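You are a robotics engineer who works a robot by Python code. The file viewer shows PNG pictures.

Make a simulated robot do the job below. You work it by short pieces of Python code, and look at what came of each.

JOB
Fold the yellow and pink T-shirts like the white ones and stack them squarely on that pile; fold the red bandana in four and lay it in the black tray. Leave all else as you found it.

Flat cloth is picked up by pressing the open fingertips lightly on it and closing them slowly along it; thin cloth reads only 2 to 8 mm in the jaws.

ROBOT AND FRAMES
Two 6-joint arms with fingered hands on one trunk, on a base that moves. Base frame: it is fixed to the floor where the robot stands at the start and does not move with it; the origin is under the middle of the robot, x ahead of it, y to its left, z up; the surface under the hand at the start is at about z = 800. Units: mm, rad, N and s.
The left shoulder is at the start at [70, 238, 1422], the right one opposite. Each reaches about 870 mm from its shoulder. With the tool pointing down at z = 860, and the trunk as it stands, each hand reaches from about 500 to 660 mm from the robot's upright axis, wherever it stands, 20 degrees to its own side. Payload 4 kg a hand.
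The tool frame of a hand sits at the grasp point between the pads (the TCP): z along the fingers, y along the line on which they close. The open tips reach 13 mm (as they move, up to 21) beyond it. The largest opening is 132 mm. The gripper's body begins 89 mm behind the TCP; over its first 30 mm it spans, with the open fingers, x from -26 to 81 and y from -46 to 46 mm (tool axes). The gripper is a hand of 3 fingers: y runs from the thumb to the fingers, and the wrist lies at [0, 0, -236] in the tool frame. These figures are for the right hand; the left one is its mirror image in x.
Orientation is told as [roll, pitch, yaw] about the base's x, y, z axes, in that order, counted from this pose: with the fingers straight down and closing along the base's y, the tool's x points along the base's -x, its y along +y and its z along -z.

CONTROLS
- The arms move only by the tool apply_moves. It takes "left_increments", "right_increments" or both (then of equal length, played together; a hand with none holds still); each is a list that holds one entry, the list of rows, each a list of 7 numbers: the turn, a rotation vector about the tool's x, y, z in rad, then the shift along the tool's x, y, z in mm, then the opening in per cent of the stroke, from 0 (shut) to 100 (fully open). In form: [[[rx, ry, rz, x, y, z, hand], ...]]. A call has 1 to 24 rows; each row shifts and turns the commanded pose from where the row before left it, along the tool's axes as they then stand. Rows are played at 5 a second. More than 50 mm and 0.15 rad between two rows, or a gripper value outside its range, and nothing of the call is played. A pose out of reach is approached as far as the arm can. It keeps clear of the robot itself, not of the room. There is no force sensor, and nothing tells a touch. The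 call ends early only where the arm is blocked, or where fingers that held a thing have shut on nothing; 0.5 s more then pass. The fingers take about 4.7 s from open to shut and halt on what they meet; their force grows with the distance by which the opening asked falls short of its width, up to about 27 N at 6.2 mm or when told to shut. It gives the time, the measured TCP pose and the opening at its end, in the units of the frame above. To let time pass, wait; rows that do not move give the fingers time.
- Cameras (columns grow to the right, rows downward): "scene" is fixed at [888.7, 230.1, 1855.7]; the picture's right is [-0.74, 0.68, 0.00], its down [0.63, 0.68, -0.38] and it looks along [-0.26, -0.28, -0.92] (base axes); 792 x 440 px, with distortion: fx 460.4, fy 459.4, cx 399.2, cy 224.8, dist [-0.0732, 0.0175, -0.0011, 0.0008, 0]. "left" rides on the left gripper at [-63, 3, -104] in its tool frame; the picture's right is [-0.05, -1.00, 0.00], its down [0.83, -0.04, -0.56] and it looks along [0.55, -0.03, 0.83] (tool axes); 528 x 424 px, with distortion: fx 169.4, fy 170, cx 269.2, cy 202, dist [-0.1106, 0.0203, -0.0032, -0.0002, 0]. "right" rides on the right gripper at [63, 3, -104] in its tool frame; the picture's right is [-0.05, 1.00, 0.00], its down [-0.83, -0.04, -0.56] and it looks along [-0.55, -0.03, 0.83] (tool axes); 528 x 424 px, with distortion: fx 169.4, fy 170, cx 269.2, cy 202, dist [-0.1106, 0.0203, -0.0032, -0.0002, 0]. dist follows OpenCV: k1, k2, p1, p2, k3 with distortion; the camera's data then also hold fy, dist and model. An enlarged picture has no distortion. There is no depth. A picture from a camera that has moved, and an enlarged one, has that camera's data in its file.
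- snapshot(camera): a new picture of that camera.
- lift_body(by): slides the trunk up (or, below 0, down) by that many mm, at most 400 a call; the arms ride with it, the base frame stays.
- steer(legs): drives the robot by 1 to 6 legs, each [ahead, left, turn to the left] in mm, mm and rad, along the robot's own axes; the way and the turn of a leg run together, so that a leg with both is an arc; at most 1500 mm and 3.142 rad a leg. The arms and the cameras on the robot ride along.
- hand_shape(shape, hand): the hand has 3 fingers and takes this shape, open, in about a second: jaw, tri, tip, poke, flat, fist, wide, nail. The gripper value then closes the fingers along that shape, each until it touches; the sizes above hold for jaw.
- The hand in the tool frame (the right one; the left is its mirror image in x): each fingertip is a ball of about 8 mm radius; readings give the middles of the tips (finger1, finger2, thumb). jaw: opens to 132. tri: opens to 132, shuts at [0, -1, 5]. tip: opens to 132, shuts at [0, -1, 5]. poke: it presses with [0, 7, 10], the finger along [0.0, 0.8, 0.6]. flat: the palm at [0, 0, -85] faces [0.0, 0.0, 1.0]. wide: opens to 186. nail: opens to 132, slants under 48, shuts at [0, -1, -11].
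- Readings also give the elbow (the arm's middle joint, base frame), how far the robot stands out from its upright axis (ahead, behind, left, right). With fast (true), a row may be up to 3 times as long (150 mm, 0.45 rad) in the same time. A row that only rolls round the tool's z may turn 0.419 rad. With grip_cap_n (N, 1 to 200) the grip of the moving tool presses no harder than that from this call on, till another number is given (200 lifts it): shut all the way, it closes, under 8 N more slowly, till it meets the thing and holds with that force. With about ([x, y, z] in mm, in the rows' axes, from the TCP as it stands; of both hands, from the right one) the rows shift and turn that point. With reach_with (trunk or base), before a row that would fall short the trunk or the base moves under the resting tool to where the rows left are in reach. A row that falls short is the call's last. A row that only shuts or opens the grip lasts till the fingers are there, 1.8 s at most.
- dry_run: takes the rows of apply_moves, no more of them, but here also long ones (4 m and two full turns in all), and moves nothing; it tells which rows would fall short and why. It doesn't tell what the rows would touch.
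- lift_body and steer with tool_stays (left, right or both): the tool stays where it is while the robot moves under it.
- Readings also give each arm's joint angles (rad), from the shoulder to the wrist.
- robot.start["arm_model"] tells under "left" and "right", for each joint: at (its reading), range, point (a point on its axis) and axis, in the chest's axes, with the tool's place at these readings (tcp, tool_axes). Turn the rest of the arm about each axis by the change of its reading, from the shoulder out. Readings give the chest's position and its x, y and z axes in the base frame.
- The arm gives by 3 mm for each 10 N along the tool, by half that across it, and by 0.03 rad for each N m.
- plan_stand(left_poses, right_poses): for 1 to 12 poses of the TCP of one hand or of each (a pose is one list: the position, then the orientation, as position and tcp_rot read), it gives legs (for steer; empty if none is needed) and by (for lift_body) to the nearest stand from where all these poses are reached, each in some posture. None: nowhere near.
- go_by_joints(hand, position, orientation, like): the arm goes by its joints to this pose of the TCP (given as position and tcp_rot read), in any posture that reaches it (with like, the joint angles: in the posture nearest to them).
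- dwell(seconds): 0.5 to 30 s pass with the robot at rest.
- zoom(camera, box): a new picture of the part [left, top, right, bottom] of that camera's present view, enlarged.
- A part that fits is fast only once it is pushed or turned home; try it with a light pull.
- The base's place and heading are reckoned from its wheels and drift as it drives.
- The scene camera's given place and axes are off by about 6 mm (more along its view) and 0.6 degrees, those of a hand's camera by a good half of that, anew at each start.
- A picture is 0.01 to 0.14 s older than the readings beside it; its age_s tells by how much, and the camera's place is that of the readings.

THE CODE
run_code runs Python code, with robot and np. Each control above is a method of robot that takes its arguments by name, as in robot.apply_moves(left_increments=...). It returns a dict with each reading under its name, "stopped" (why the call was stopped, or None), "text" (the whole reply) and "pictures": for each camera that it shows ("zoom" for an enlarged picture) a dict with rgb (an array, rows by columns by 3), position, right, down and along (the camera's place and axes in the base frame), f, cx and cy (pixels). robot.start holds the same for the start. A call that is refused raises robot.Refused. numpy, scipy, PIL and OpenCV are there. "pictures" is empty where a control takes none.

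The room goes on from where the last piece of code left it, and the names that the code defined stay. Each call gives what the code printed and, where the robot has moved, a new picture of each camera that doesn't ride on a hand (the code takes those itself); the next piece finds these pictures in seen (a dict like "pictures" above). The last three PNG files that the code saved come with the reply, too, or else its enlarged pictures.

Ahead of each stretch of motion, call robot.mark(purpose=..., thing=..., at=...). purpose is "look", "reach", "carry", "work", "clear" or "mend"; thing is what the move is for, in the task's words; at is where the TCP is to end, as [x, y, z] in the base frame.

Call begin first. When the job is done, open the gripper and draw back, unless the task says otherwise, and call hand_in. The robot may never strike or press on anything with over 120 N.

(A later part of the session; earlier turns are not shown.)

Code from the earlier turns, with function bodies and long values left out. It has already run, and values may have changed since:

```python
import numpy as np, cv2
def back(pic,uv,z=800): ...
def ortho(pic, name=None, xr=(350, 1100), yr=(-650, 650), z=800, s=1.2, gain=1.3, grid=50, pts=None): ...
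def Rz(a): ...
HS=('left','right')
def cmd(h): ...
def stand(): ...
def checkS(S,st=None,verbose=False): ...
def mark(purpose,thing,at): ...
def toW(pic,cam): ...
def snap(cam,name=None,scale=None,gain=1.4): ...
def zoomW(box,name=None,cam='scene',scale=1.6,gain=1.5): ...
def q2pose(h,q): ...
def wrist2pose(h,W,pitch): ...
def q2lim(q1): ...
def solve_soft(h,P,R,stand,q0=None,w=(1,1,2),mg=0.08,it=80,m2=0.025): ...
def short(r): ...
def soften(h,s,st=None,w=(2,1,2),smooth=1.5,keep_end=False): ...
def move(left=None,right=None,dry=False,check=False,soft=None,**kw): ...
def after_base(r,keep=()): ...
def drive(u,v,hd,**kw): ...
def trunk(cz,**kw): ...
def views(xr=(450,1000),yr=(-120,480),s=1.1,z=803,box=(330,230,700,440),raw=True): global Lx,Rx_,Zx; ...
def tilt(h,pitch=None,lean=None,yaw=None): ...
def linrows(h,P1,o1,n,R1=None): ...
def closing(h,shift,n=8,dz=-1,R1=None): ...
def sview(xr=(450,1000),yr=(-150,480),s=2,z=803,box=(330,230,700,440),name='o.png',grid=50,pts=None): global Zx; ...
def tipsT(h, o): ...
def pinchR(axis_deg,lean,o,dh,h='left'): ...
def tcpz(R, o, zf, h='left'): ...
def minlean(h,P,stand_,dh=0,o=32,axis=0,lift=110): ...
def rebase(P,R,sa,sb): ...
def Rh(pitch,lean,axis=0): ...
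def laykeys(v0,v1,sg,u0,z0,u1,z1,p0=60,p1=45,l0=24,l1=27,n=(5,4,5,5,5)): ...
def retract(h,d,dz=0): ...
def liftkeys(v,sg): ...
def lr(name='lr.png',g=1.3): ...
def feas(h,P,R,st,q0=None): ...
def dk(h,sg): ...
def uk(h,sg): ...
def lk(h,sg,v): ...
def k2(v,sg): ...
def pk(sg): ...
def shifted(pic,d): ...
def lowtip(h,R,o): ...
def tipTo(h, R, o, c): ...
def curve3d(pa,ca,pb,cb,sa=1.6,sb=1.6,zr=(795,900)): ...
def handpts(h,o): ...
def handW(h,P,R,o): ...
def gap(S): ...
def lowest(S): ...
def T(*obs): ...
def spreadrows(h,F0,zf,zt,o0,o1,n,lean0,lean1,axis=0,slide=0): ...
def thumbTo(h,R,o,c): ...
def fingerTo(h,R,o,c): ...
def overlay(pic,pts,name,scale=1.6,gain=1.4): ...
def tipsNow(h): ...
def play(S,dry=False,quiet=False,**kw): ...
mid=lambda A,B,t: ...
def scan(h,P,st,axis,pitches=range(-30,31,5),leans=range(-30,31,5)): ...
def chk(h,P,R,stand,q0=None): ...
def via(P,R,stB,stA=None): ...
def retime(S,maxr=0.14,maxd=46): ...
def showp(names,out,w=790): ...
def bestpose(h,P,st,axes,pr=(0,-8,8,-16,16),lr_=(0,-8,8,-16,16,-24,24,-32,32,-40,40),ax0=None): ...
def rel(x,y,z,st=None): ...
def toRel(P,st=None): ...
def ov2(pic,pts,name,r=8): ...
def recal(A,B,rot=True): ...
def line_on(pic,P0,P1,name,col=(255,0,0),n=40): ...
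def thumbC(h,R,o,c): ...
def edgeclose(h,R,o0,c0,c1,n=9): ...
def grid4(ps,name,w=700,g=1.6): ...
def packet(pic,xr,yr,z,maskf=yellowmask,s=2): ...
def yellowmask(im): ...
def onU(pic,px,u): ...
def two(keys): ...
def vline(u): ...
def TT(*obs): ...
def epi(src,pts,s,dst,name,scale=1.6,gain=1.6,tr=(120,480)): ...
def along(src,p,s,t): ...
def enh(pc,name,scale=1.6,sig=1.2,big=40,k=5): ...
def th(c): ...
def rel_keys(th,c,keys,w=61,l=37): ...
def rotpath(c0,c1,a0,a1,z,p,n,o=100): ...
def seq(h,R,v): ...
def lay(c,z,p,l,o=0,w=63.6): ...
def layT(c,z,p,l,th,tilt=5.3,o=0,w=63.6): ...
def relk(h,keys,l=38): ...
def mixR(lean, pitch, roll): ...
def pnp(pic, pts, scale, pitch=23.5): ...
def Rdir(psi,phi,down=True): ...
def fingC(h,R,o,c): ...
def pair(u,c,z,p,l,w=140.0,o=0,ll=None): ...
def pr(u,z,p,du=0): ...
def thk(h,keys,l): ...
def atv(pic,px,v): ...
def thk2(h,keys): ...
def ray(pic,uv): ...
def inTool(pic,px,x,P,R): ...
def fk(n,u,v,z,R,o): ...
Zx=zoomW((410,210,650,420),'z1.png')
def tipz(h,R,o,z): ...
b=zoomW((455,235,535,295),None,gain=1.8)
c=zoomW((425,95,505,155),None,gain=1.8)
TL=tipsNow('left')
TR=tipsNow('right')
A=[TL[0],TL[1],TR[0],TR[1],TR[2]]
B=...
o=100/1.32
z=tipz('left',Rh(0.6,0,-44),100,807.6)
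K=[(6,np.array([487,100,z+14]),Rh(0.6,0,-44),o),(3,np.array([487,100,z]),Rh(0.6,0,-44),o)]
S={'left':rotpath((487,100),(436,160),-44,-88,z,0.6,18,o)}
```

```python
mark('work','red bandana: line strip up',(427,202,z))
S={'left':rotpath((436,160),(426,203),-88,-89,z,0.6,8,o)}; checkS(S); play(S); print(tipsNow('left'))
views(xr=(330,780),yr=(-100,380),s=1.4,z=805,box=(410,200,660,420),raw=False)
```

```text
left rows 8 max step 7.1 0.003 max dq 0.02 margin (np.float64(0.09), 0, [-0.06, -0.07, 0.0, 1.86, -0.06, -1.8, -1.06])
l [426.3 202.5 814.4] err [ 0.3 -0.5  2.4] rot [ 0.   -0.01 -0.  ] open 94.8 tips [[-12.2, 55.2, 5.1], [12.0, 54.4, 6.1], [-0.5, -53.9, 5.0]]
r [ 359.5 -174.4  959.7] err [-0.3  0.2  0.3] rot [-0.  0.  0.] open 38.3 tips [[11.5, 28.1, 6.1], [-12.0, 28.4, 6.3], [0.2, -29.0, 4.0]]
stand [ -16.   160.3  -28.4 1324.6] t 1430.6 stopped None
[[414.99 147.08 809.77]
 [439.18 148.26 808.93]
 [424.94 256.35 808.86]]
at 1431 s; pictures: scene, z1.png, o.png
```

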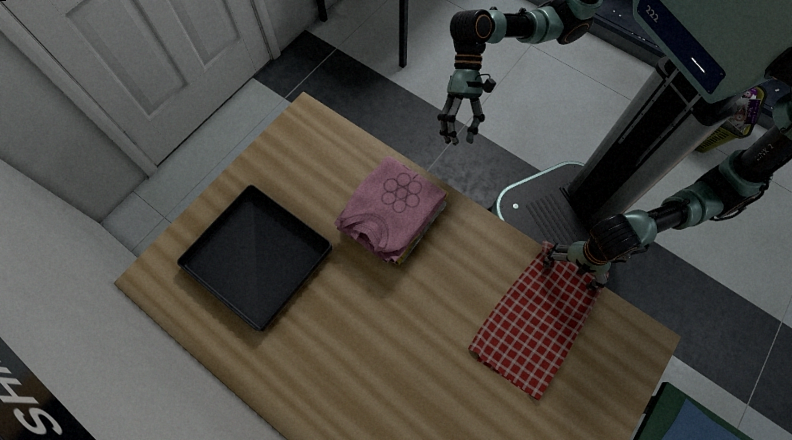

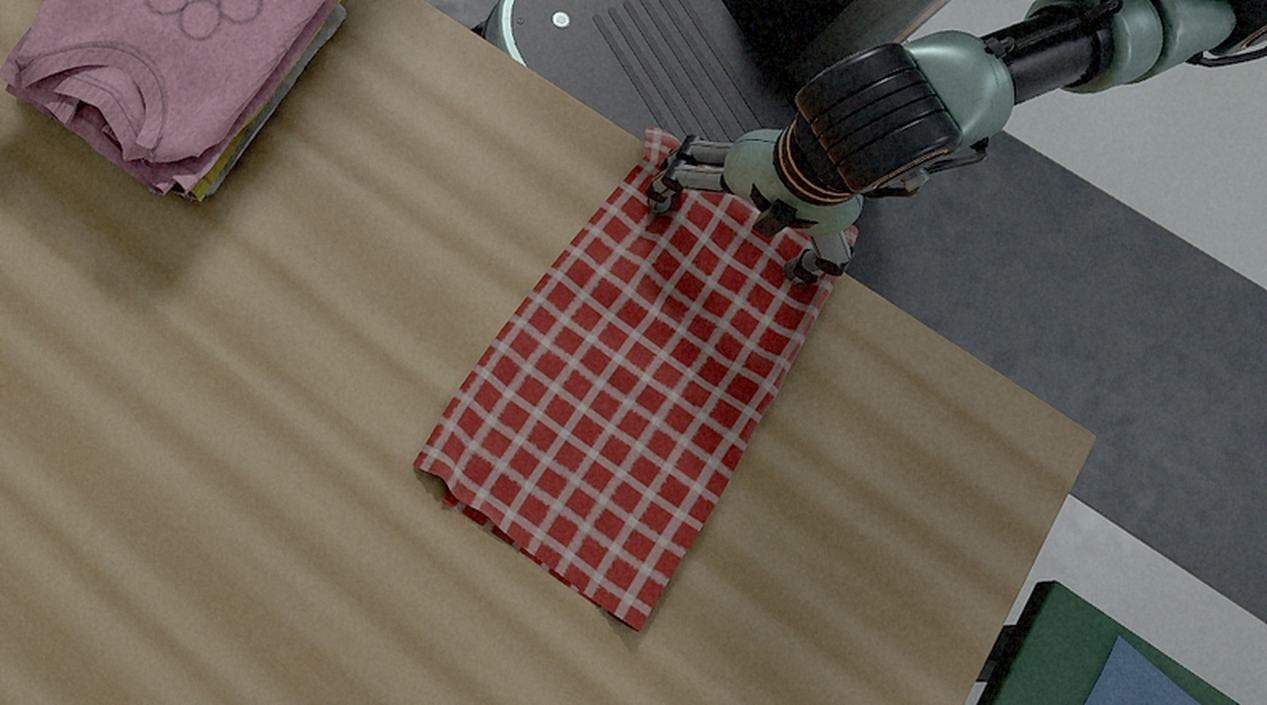

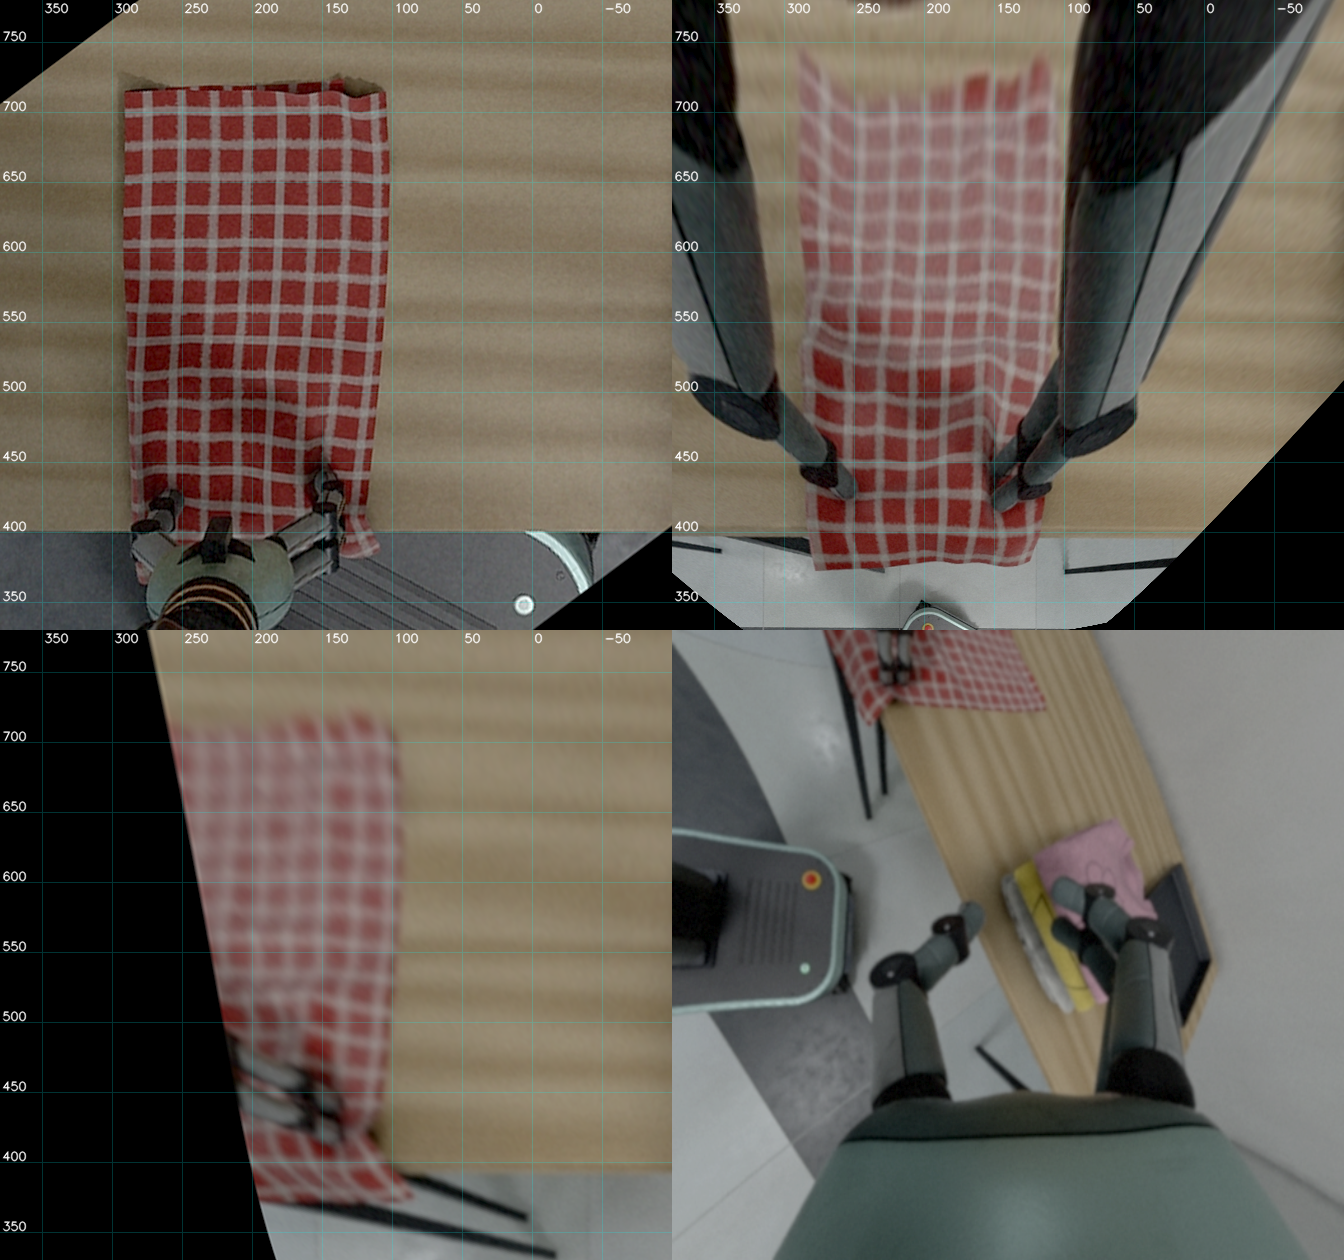

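```python
b=zoomW((460,320,560,405),'zb.png',gain=1.7)
a=zoomW((190,0,350,130),'za.png','left',gain=1.5)
ortho(b,'ob.png',xr=(620,760),yr=(80,320),z=804,s=4.5,gain=1.6,grid=10); pass
```

```text
at 1431 s; pictures: zb.png, za.png, ob.png
```

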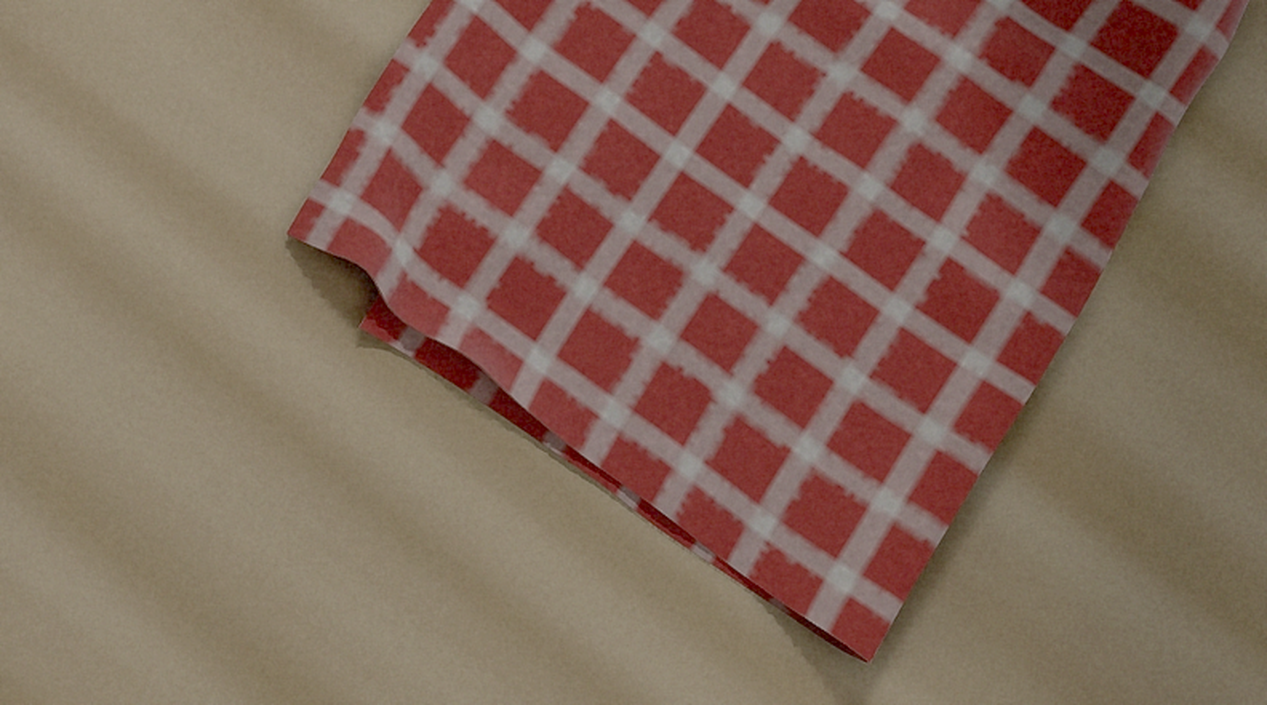

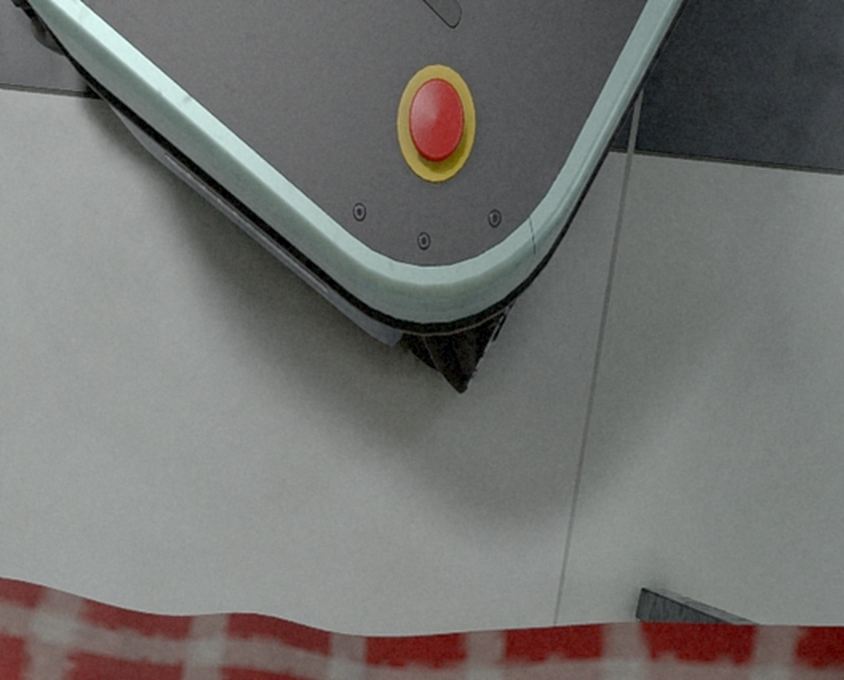

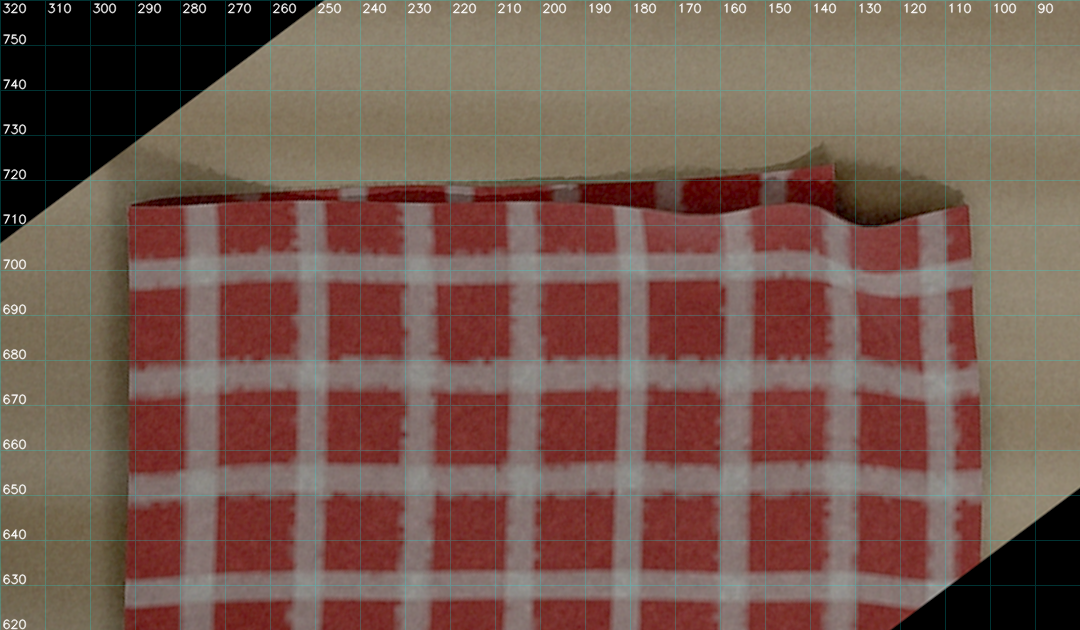

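```python
st=stand()
for l in (-30,-20,-10,0,10,20,30):
    R=Rh(0,l,-90); print(l,np.round(R[:,2],2),[int(feas('left',(680,v,816),R,st)) for v in (276,305)])
for s2 in ([40,150,-15,1324.6],[70,120,-10,1324.6],[90,100,0,1324.6],[60,200,-20,1324.6]):
    print(s2,[int(feas('left',(680,v,816),Rh(0,0,-90),s2)) for v in (276,305)])
```

```text
-30 [-0.5  -0.   -0.87] [0, 0]
-20 [-0.34 -0.   -0.94] [0, 0]
-10 [-0.17 -0.   -0.98] [1, 1]
0 [ 0.  0. -1.] [1, 1]
10 [ 0.17  0.   -0.98] [1, 1]
20 [ 0.34  0.   -0.94] [1, 1]
30 [ 0.5   0.   -0.87] [1, 1]
[40, 150, -15, 1324.6] [1, 1]
[70, 120, -10, 1324.6] [1, 1]
[90, 100, 0, 1324.6] [1, 1]
[60, 200, -20, 1324.6] [1, 1]
at 1431 s; pictures: none, as the robot has not moved
```

```python
R1=Rh(0.6,0,-90); o=36
z=tipz('left',R1,o,811.6)
P0,R0=cmd('left')
K=[(3,P0+np.array([6,2,32.]),R0,95/1.32),(11,np.array([672,274,850.]),R1,o/1.32),(4,np.array([680,276,z]),R1,o/1.32)]
S=move(left=K,soft=True,check=True); print(lowest(S))
mark('mend','red bandana: even the two layers at the far end',K[-1][1])
play(S); print(tipsNow('left'))
Lx=snap('left','l.png')
b=zoomW((460,230,640,420),'zb.png',gain=1.7)
```

```text
left rows 18 max step 32.3 0.002 max dq 0.12 margin (np.float64(0.11), 4, [-0.06, 0.16, 0.0, 1.96, 0.17, -1.9, -0.99])
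{'left': [808, 823, 830, 832, 833, 834, 834, 835, 836, 836, 836, 837, 837, 837, 832, 821, 810, 803]}
l [680.5 276.1 816.9] err [0.5 0.1 0.8] rot [ 0. -0. -0.] open 35.9 tips [[-12.0, 26.0, 5.0], [12.1, 26.4, 5.2], [0.5, -26.8, 4.0]]
r [ 360.  -173.8  959.7] err [0.3 0.7 0.3] rot [-0.  0.  0.] open 38.3 tips [[11.5, 28.1, 6.1], [-12.0, 28.4, 6.3], [0.2, -29.0, 4.0]]
stand [ -16.   160.3  -28.4 1324.6] t 1434.7 stopped None
[[668.49 250.11 812.03]
 [692.59 249.66 811.93]
 [681.09 302.89 812.71]]
at 1435 s; pictures: scene, l.png, zb.png
```

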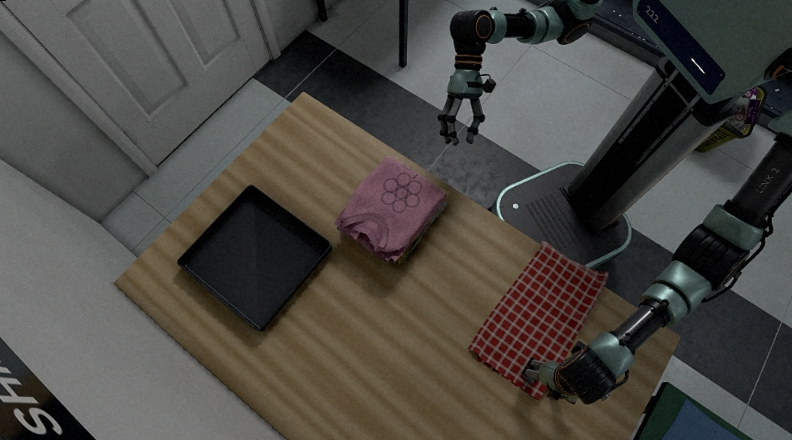

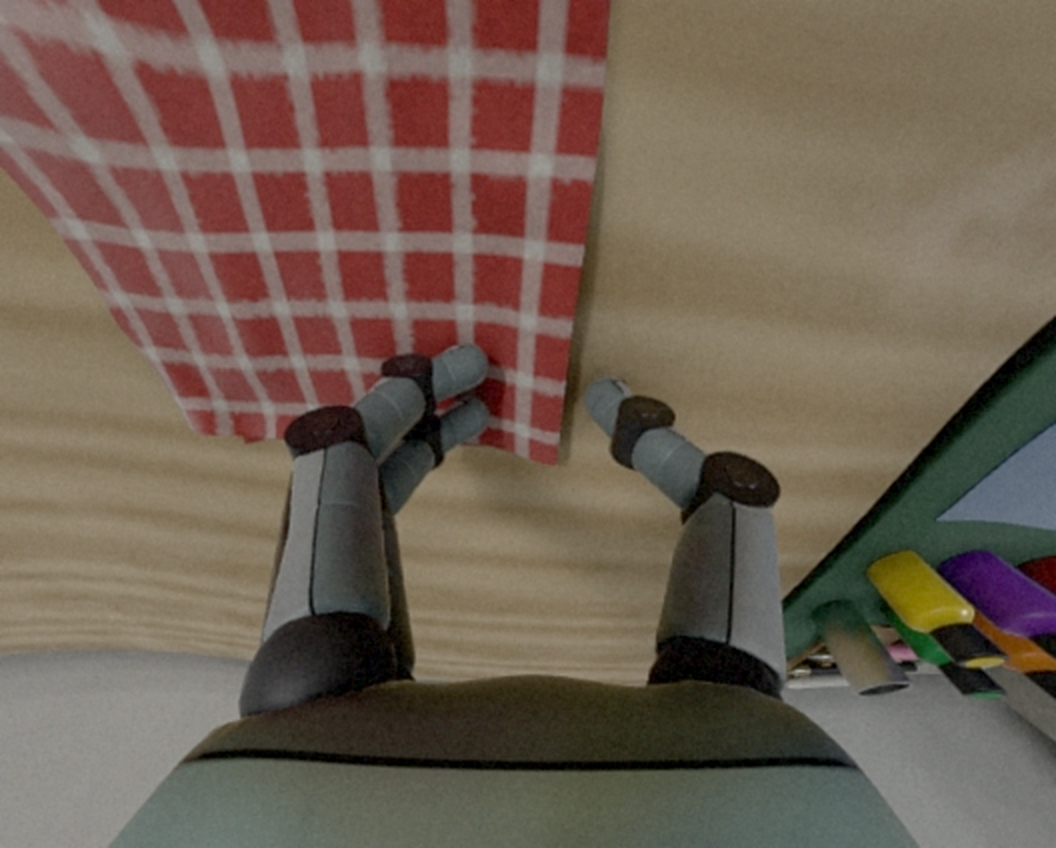

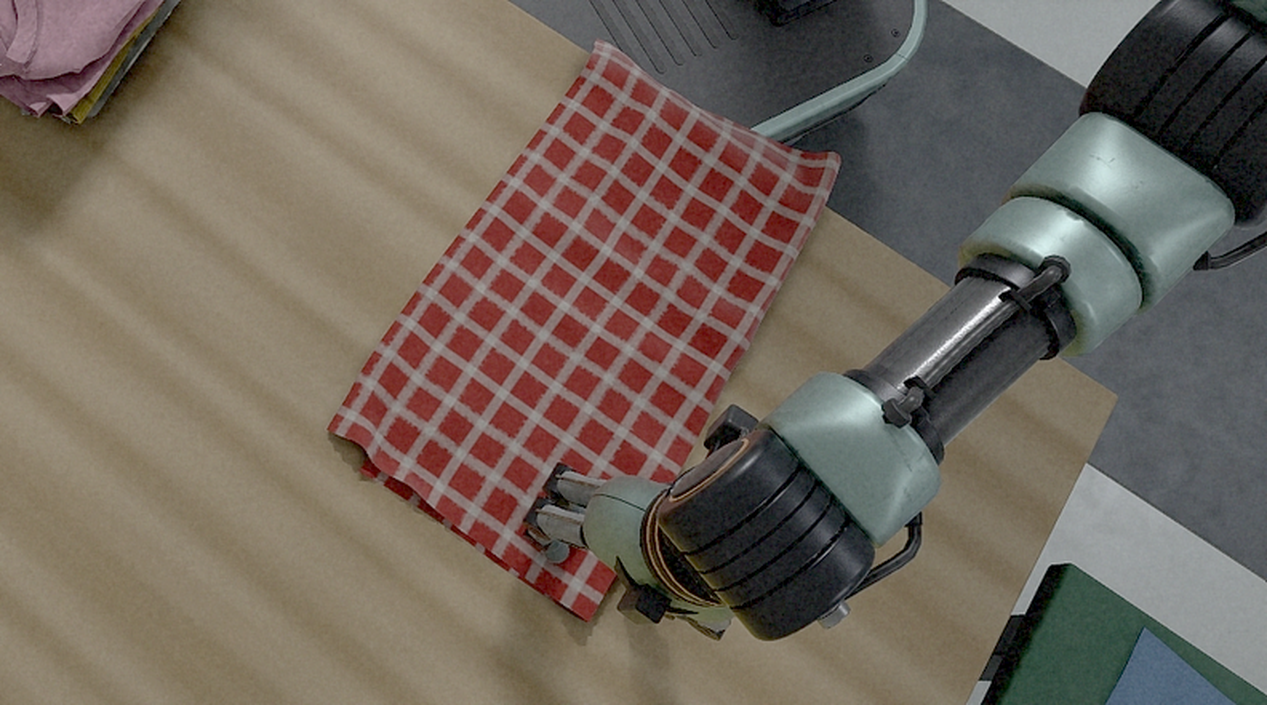

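```python
S={'left':closing('left',(0,0),10,dz=-0.8)}; play(S); print(tipsNow('left'))
Lx=snap('left','l.png')
a=zoomW((215,140,325,250),'za.png','left',gain=1.6)
b=zoomW((460,230,640,420),'zb.png',gain=1.7)
```

```text
l [680.  276.4 815.4] err [-0.   0.4  0.1] rot [ 0. -0. -0.] open 0.0 tips [[-11.2, 5.0, 6.2], [11.5, 4.7, 5.6], [0.0, -3.3, 5.2]]
r [ 359.9 -173.8  959.7] err [0.2 0.8 0.3] rot [-0.  0.  0.] open 38.3 tips [[11.5, 28.1, 6.1], [-12.0, 28.4, 6.3], [0.2, -29.0, 4.0]]
stand [ -16.   160.3  -28.4 1324.6] t 1438.5 stopped None
[[668.78 271.36 809.19]
 [691.48 271.62 809.88]
 [679.99 279.64 810.18]]
at 1439 s; pictures: scene, l.png, za.png, zb.png
```

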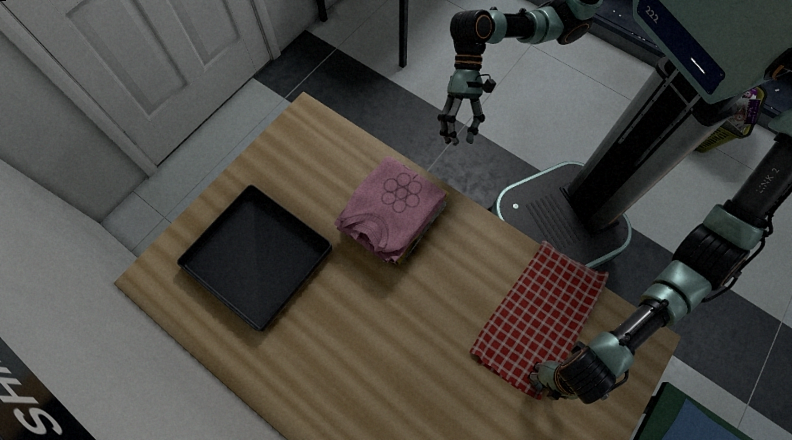

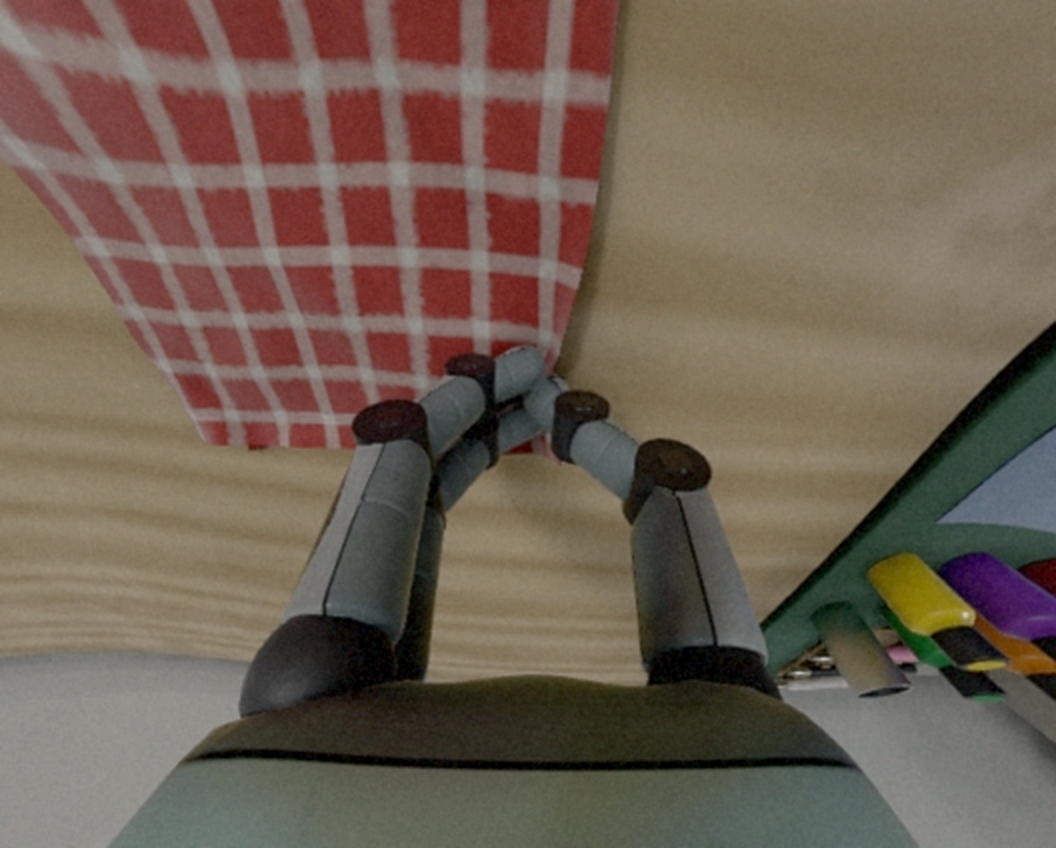

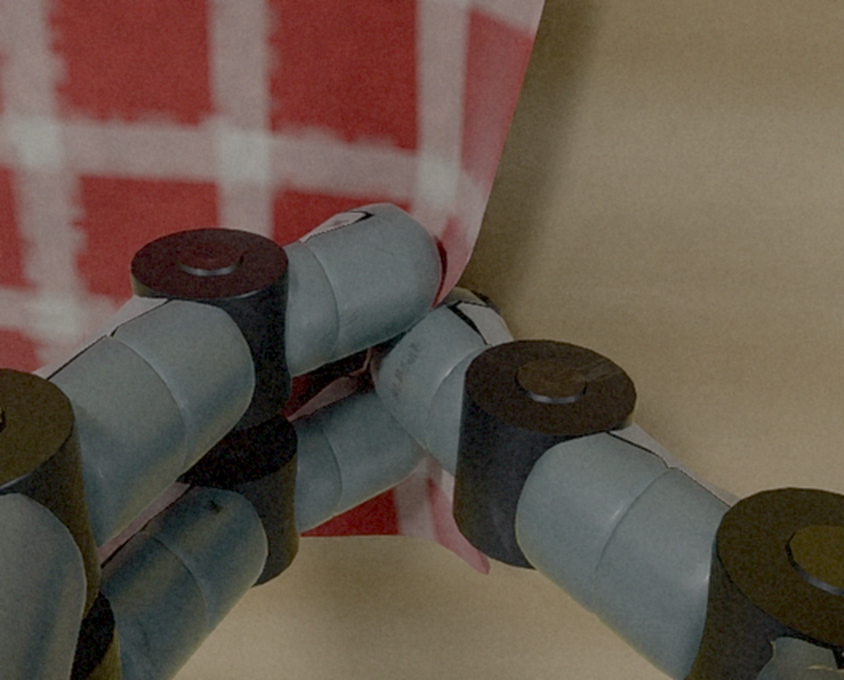

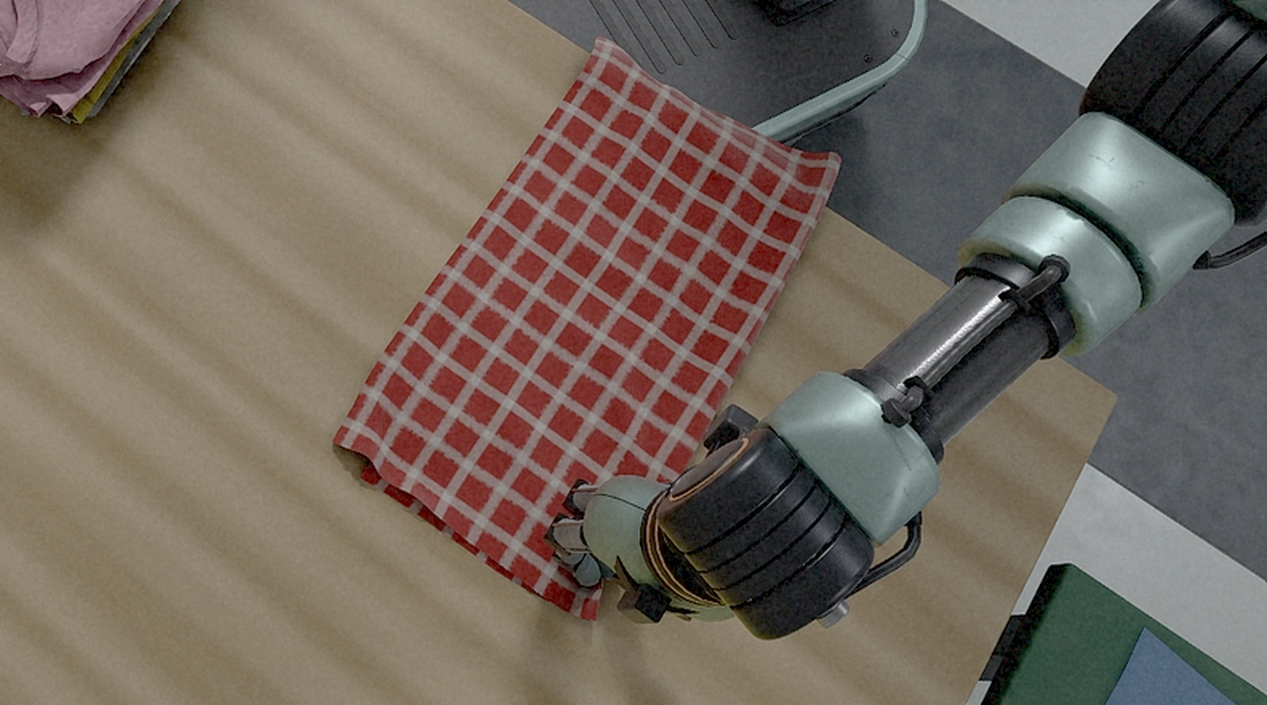

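```python
K=[(2,np.array([680,280,823.]),R1,0),(5,np.array([678,301,823.]),R1,0)]
S=move(left=K,check=True); mark('mend','red bandana: even the two layers at the far end',K[-1][1]); play(S); print(tipsNow('left'))
Lx=snap('left','l.png')
b=zoomW((460,230,640,420),'zb.png',gain=1.7)
ortho(b,'ob.png',xr=(340,760),yr=(70,340),z=804,s=2.5,gain=1.6,grid=20); pass
```

```text
left rows 7 max step 5.3 0.0 max dq 0.01 margin (np.float64(0.44), 1, [0.54, 0.4, 0.0, 0.99, 0.35, -1.57, -1.29])
l [678.2 301.7 822.9] err [ 0.2  0.7 -0.1] rot [ 0. -0. -0.] open 0.0 tips [[-11.2, 5.0, 6.2], [11.5, 4.7, 5.6], [0.0, -3.3, 5.2]]
r [ 360.1 -173.7  959.7] err [0.3 0.8 0.3] rot [-0.  0.  0.] open 38.3 tips [[11.5, 28.1, 6.1], [-12.0, 28.4, 6.3], [0.2, -29.0, 4.0]]
stand [ -16.   160.3  -28.4 1324.6] t 1440.2 stopped None
[[667.01 296.69 816.71]
 [689.71 296.95 817.36]
 [678.22 304.97 817.68]]
at 1440 s; pictures: scene, l.png, zb.png, ob.png
```

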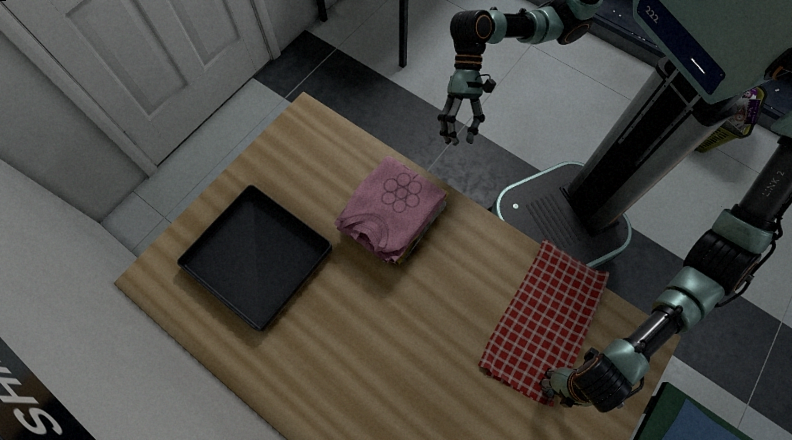

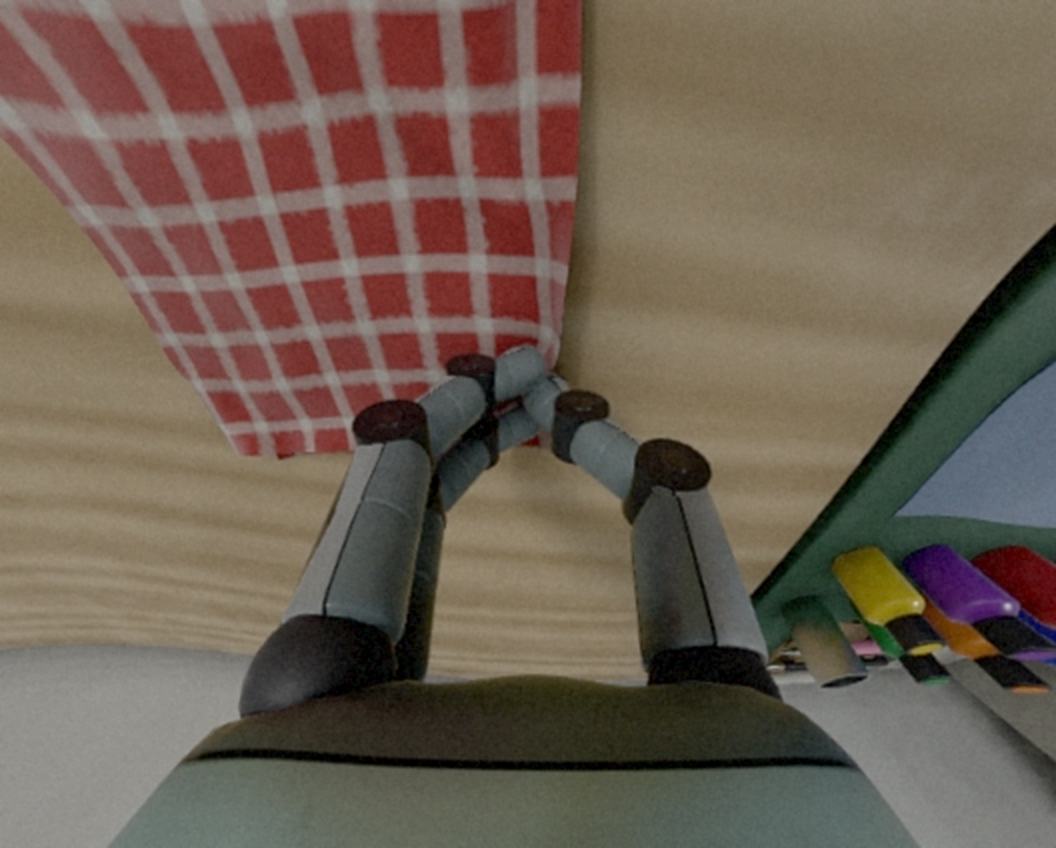

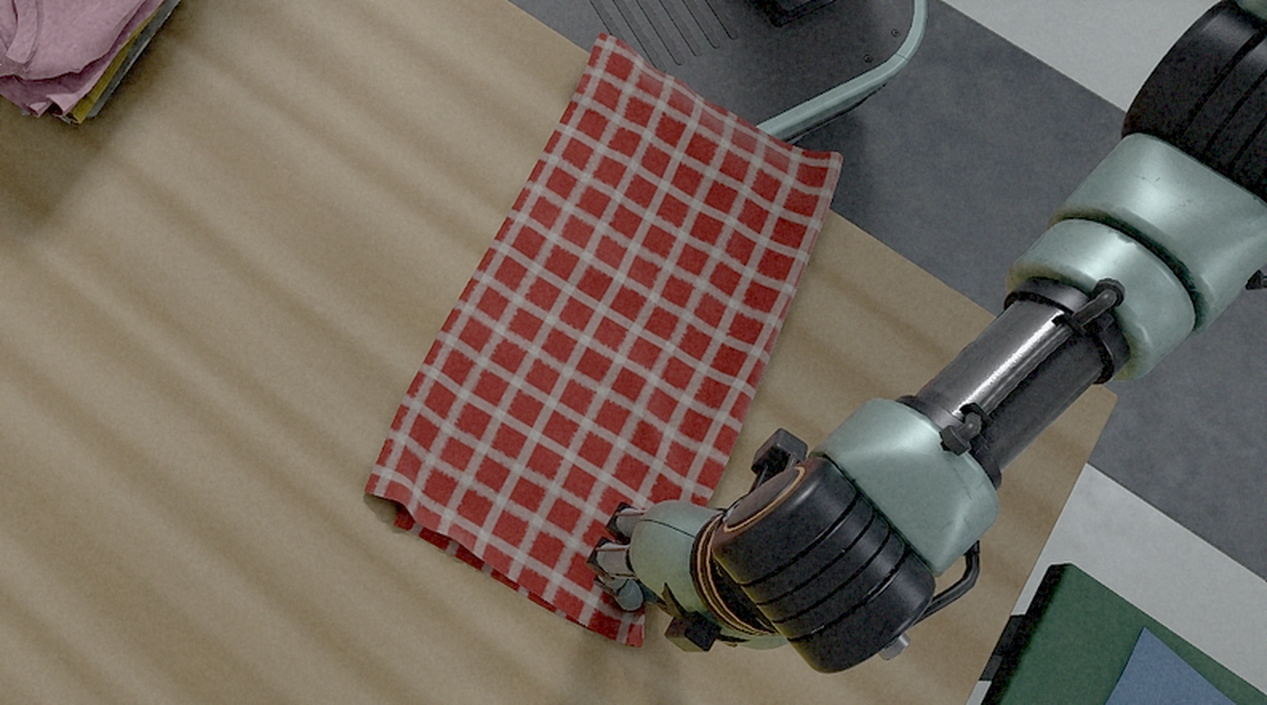

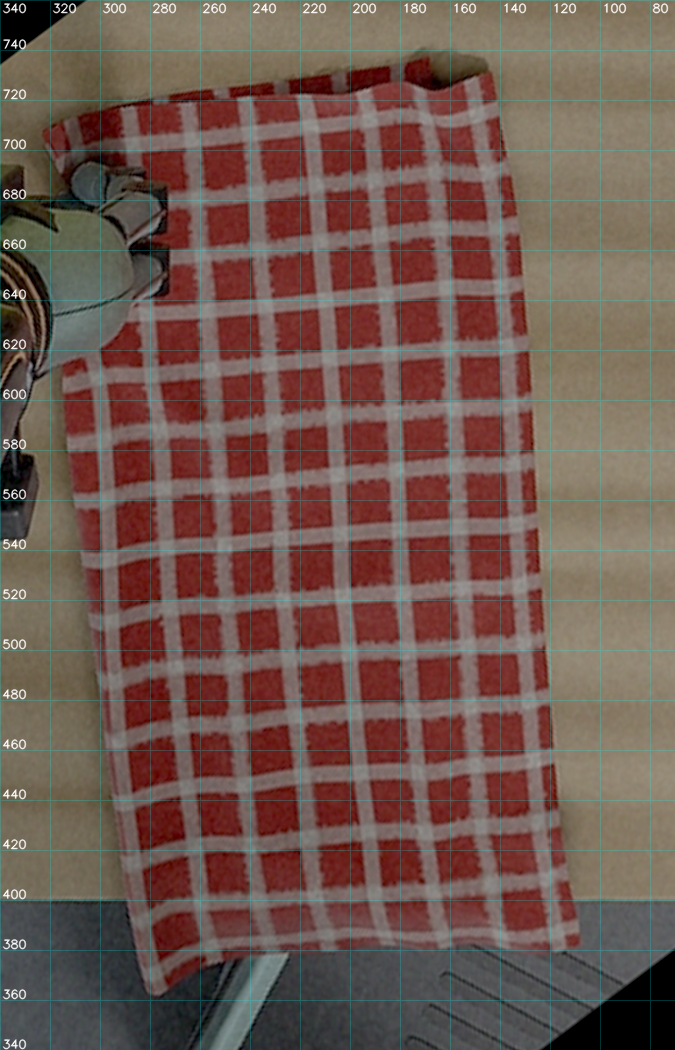

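```python
FR={'O':np.array([380.,196.]),'a':5.0}
def pq(s,z,p,l,w=60.0,o=0,c=0.0,ds=0.0,dz=0.0):
    Rm=Rz(np.radians(FR['a'])); O=np.append(FR['O'],0)
    return {'left':(O+Rm@np.array([s+ds,c+w,z+dz]),Rh(p,-l,FR['a']),o),'right':(O+Rm@np.array([s-ds,c-w,z-dz]),Rh(p,l,FR['a']),o)}
def stS(s,cz=1324.6):
    q=np.append(FR['O'],0)+Rz(np.radians(FR['a']))@np.array([s,0,0.]); return [q[0],q[1],FR['a'],cz]
def fe(k,st): return int(all(feas(h,k[h][0],k[h][1],st) for h in HS))
for s0 in (-435,-410,-390):
    st=stS(s0); print(np.round(st))
    for (s,z) in ((-45,775),(5,775),(-5,800)):
        print('  ',s,z,[(p,l) for p in (50,60,68) for l in (30,37,45) if fe(pq(s,z,p,l),st)])
st=stS(-435)
for (s,z) in ((30,860),(90,930),(160,965)): print(s,z,[(p,l) for p in (10,25,40,55) for l in (37,45,52) if fe(pq(s,z,p,l),st)])
st=stS(-215)
for (s,z) in ((160,965),(220,925),(280,870),(330,830),(360,828)): print(s,z,[(p,l) for p in (-24,-10,10,25) for l in (30,37,45,52) if fe(pq(s,z,p,l),st)])
```

```text
[ -53.  158.    5. 1325.]
   -45 775 [(50, 37), (50, 45), (60, 37), (60, 45), (68, 37), (68, 45)]
   5 775 [(50, 37), (50, 45), (60, 37), (60, 45), (68, 37), (68, 45)]
   -5 800 [(50, 37), (50, 45), (60, 37), (60, 45), (68, 37), (68, 45)]
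[ -28.  160.    5. 1325.]
   -45 775 [(50, 37), (50, 45), (60, 37), (60, 45), (68, 37), (68, 45)]
   5 775 [(50, 37), (50, 45), (60, 37), (60, 45), (68, 37), (68, 45)]
   -5 800 [(50, 37), (50, 45), (60, 37), (60, 45), (68, 37), (68, 45)]
[  -9.  162.    5. 1325.]
   -45 775 [(50, 37), (50, 45), (60, 37), (60, 45), (68, 37), (68, 45)]
   5 775 [(50, 37), (50, 45), (60, 37), (60, 45), (68, 37), (68, 45)]
   -5 800 [(50, 37), (50, 45), (60, 37), (60, 45), (68, 37), (68, 45)]
30 860 [(10, 37), (10, 45), (10, 52), (25, 37), (25, 45), (25, 52), (40, 37), (40, 45), (40, 52), (55, 37), (55, 45), (55, 52)]
90 930 [(10, 37), (10, 45), (10, 52), (25, 37), (25, 45), (25, 52), (40, 37), (40, 45), (40, 52), (55, 45), (55, 52)]
160 965 [(10, 37), (10, 45), (10, 52), (25, 37), (25, 45), (25, 52), (40, 37), (40, 45), (40, 52), (55, 37), (55, 45), (55, 52)]
160 965 [(-10, 52), (10, 45), (10, 52), (25, 45), (25, 52)]
220 925 [(-24, 52), (-10, 45), (-10, 52), (10, 45), (10, 52), (25, 45), (25, 52)]
280 870 [(-24, 30), (-24, 37), (-24, 45), (-24, 52), (-10, 30), (-10, 37), (-10, 45), (-10, 52), (10, 37), (10, 45), (10, 52), (25, 37), (25, 45), (25, 52)]
330 830 [(-10, 30), (-10, 37), (-10, 45), (-10, 52), (10, 30), (10, 37), (10, 45), (10, 52), (25, 37), (25, 45), (25, 52)]
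360 828 [(-10, 30), (-10, 37), (-10, 45), (10, 30), (10, 37), (10, 45), (10, 52), (25, 37), (25, 45), (25, 52)]
at 1440 s; pictures: none, as the robot has not moved
```

```python
st=stand(); hd0=st[2]
P0,R0=cmd('left')
KL=[(2,np.array([678,301,819.]),R1,0),(4,np.array([678,314,822.]),R1,26/1.32),(3,np.array([674,314,875.]),R1,40/1.32),
    (10,rel(470,250,930),Rh(25,-22,hd0-28),50/1.32),(10,rel(365,85,865),Rh(62,-37,hd0),60/1.32)]
PR,RR=cmd('right')
KR=[(15,PR,RR,40/1.32),(14,rel(365,-85,865),Rh(62,37,hd0),60/1.32)]
S=move(left=KL,right=KR,soft=True,check=True); print(lowest(S),gap(S)); print([np.round(s[0]).astype(int).tolist() for s in S['right'][14::3]])
mark('reach','red bandana: overhanging end',pq(-70,865,62,37)['left'][0])
play(S)
q=stS(-435); drive(q[0],q[1],q[2])
views(xr=(300,780),yr=(20,400),s=1.5,z=805,box=(450,200,660,420),raw=False)
overlay(Zx,list(tipsNow('left'))+list(tipsNow('right')),'ov.png'); lr()
```

```text
left rows 29 max step 29.6 0.102 max dq 0.17 margin (np.float64(0.11), 28, [-0.66, -0.05, 0.0, 2.0, 1.2, -0.71, -1.16])
right rows 29 max step 16.3 0.058 max dq 0.13 margin (np.float64(0.11), 28, [-0.66, -0.05, 0.0, 2.0, 1.2, -0.71, -1.16])
{'left': [808, 806, 806, 807, 807, 809, 821, 844, 862, 870, 878, 885, 891, 896, 900, 902, 904, 905, 904, 900, 894, 885, 874, 863, 852, 842, 833, 826, 820], 'right': [934, 934, 934, 934, 934, 934, 934, 934, 934, 934, 934, 934, 934, 934, 934, 932, 928, 921, 913, 903, 893, 882, 870, 859, 849, 840, 832, 825, 820]} [496, 496, 498, 502, 506, 508, 509, 505, 501, 495, 484, 468, 448, 427, 405, 381, 355, 329, 307, 286, 264, 242, 220, 199, 180, 162, 148, 136, 129]
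[[360, -175, 959], [350, -165, 949], [325, -143, 925], [296, -117, 897], [273, -96, 873]]
l [345.3  61.5 864.7] err [-0.1  0.4 -0.3] rot [ 0. -0. -0.] open 59.9 tips [[-11.9, 37.2, 4.8], [11.9, 37.8, 5.6], [-0.6, -39.4, 4.1]]
r [265.  -88.  865.5] err [0.6 0.3 0.5] rot [-0.  0.  0.] open 58.9 tips [[12.5, 36.8, 5.3], [-11.8, 37.5, 5.7], [-0.4, -39.6, 3.9]]
stand [ -16.   160.3  -28.4 1324.6] t 1447.9 stopped None
l [298.5 278.  864.7] err [0. 0. 0.] rot [0. 0. 0.] open 59.9 tips [[-11.9, 37.2, 4.8], [11.9, 37.8, 5.6], [-0.6, -39.4, 4.1]]
r [316.1 109.4 865.5] err [0. 0. 0.] rot [0. 0. 0.] open 58.9 tips [[12.5, 36.8, 5.3], [-11.8, 37.5, 5.7], [-0.4, -39.6, 3.9]]
stand [ -56.4  157.8    5.7 1324.6] t 1450.0 stopped None
at 1450 s; pictures: scene, o.png, ov.png, lr.png
```

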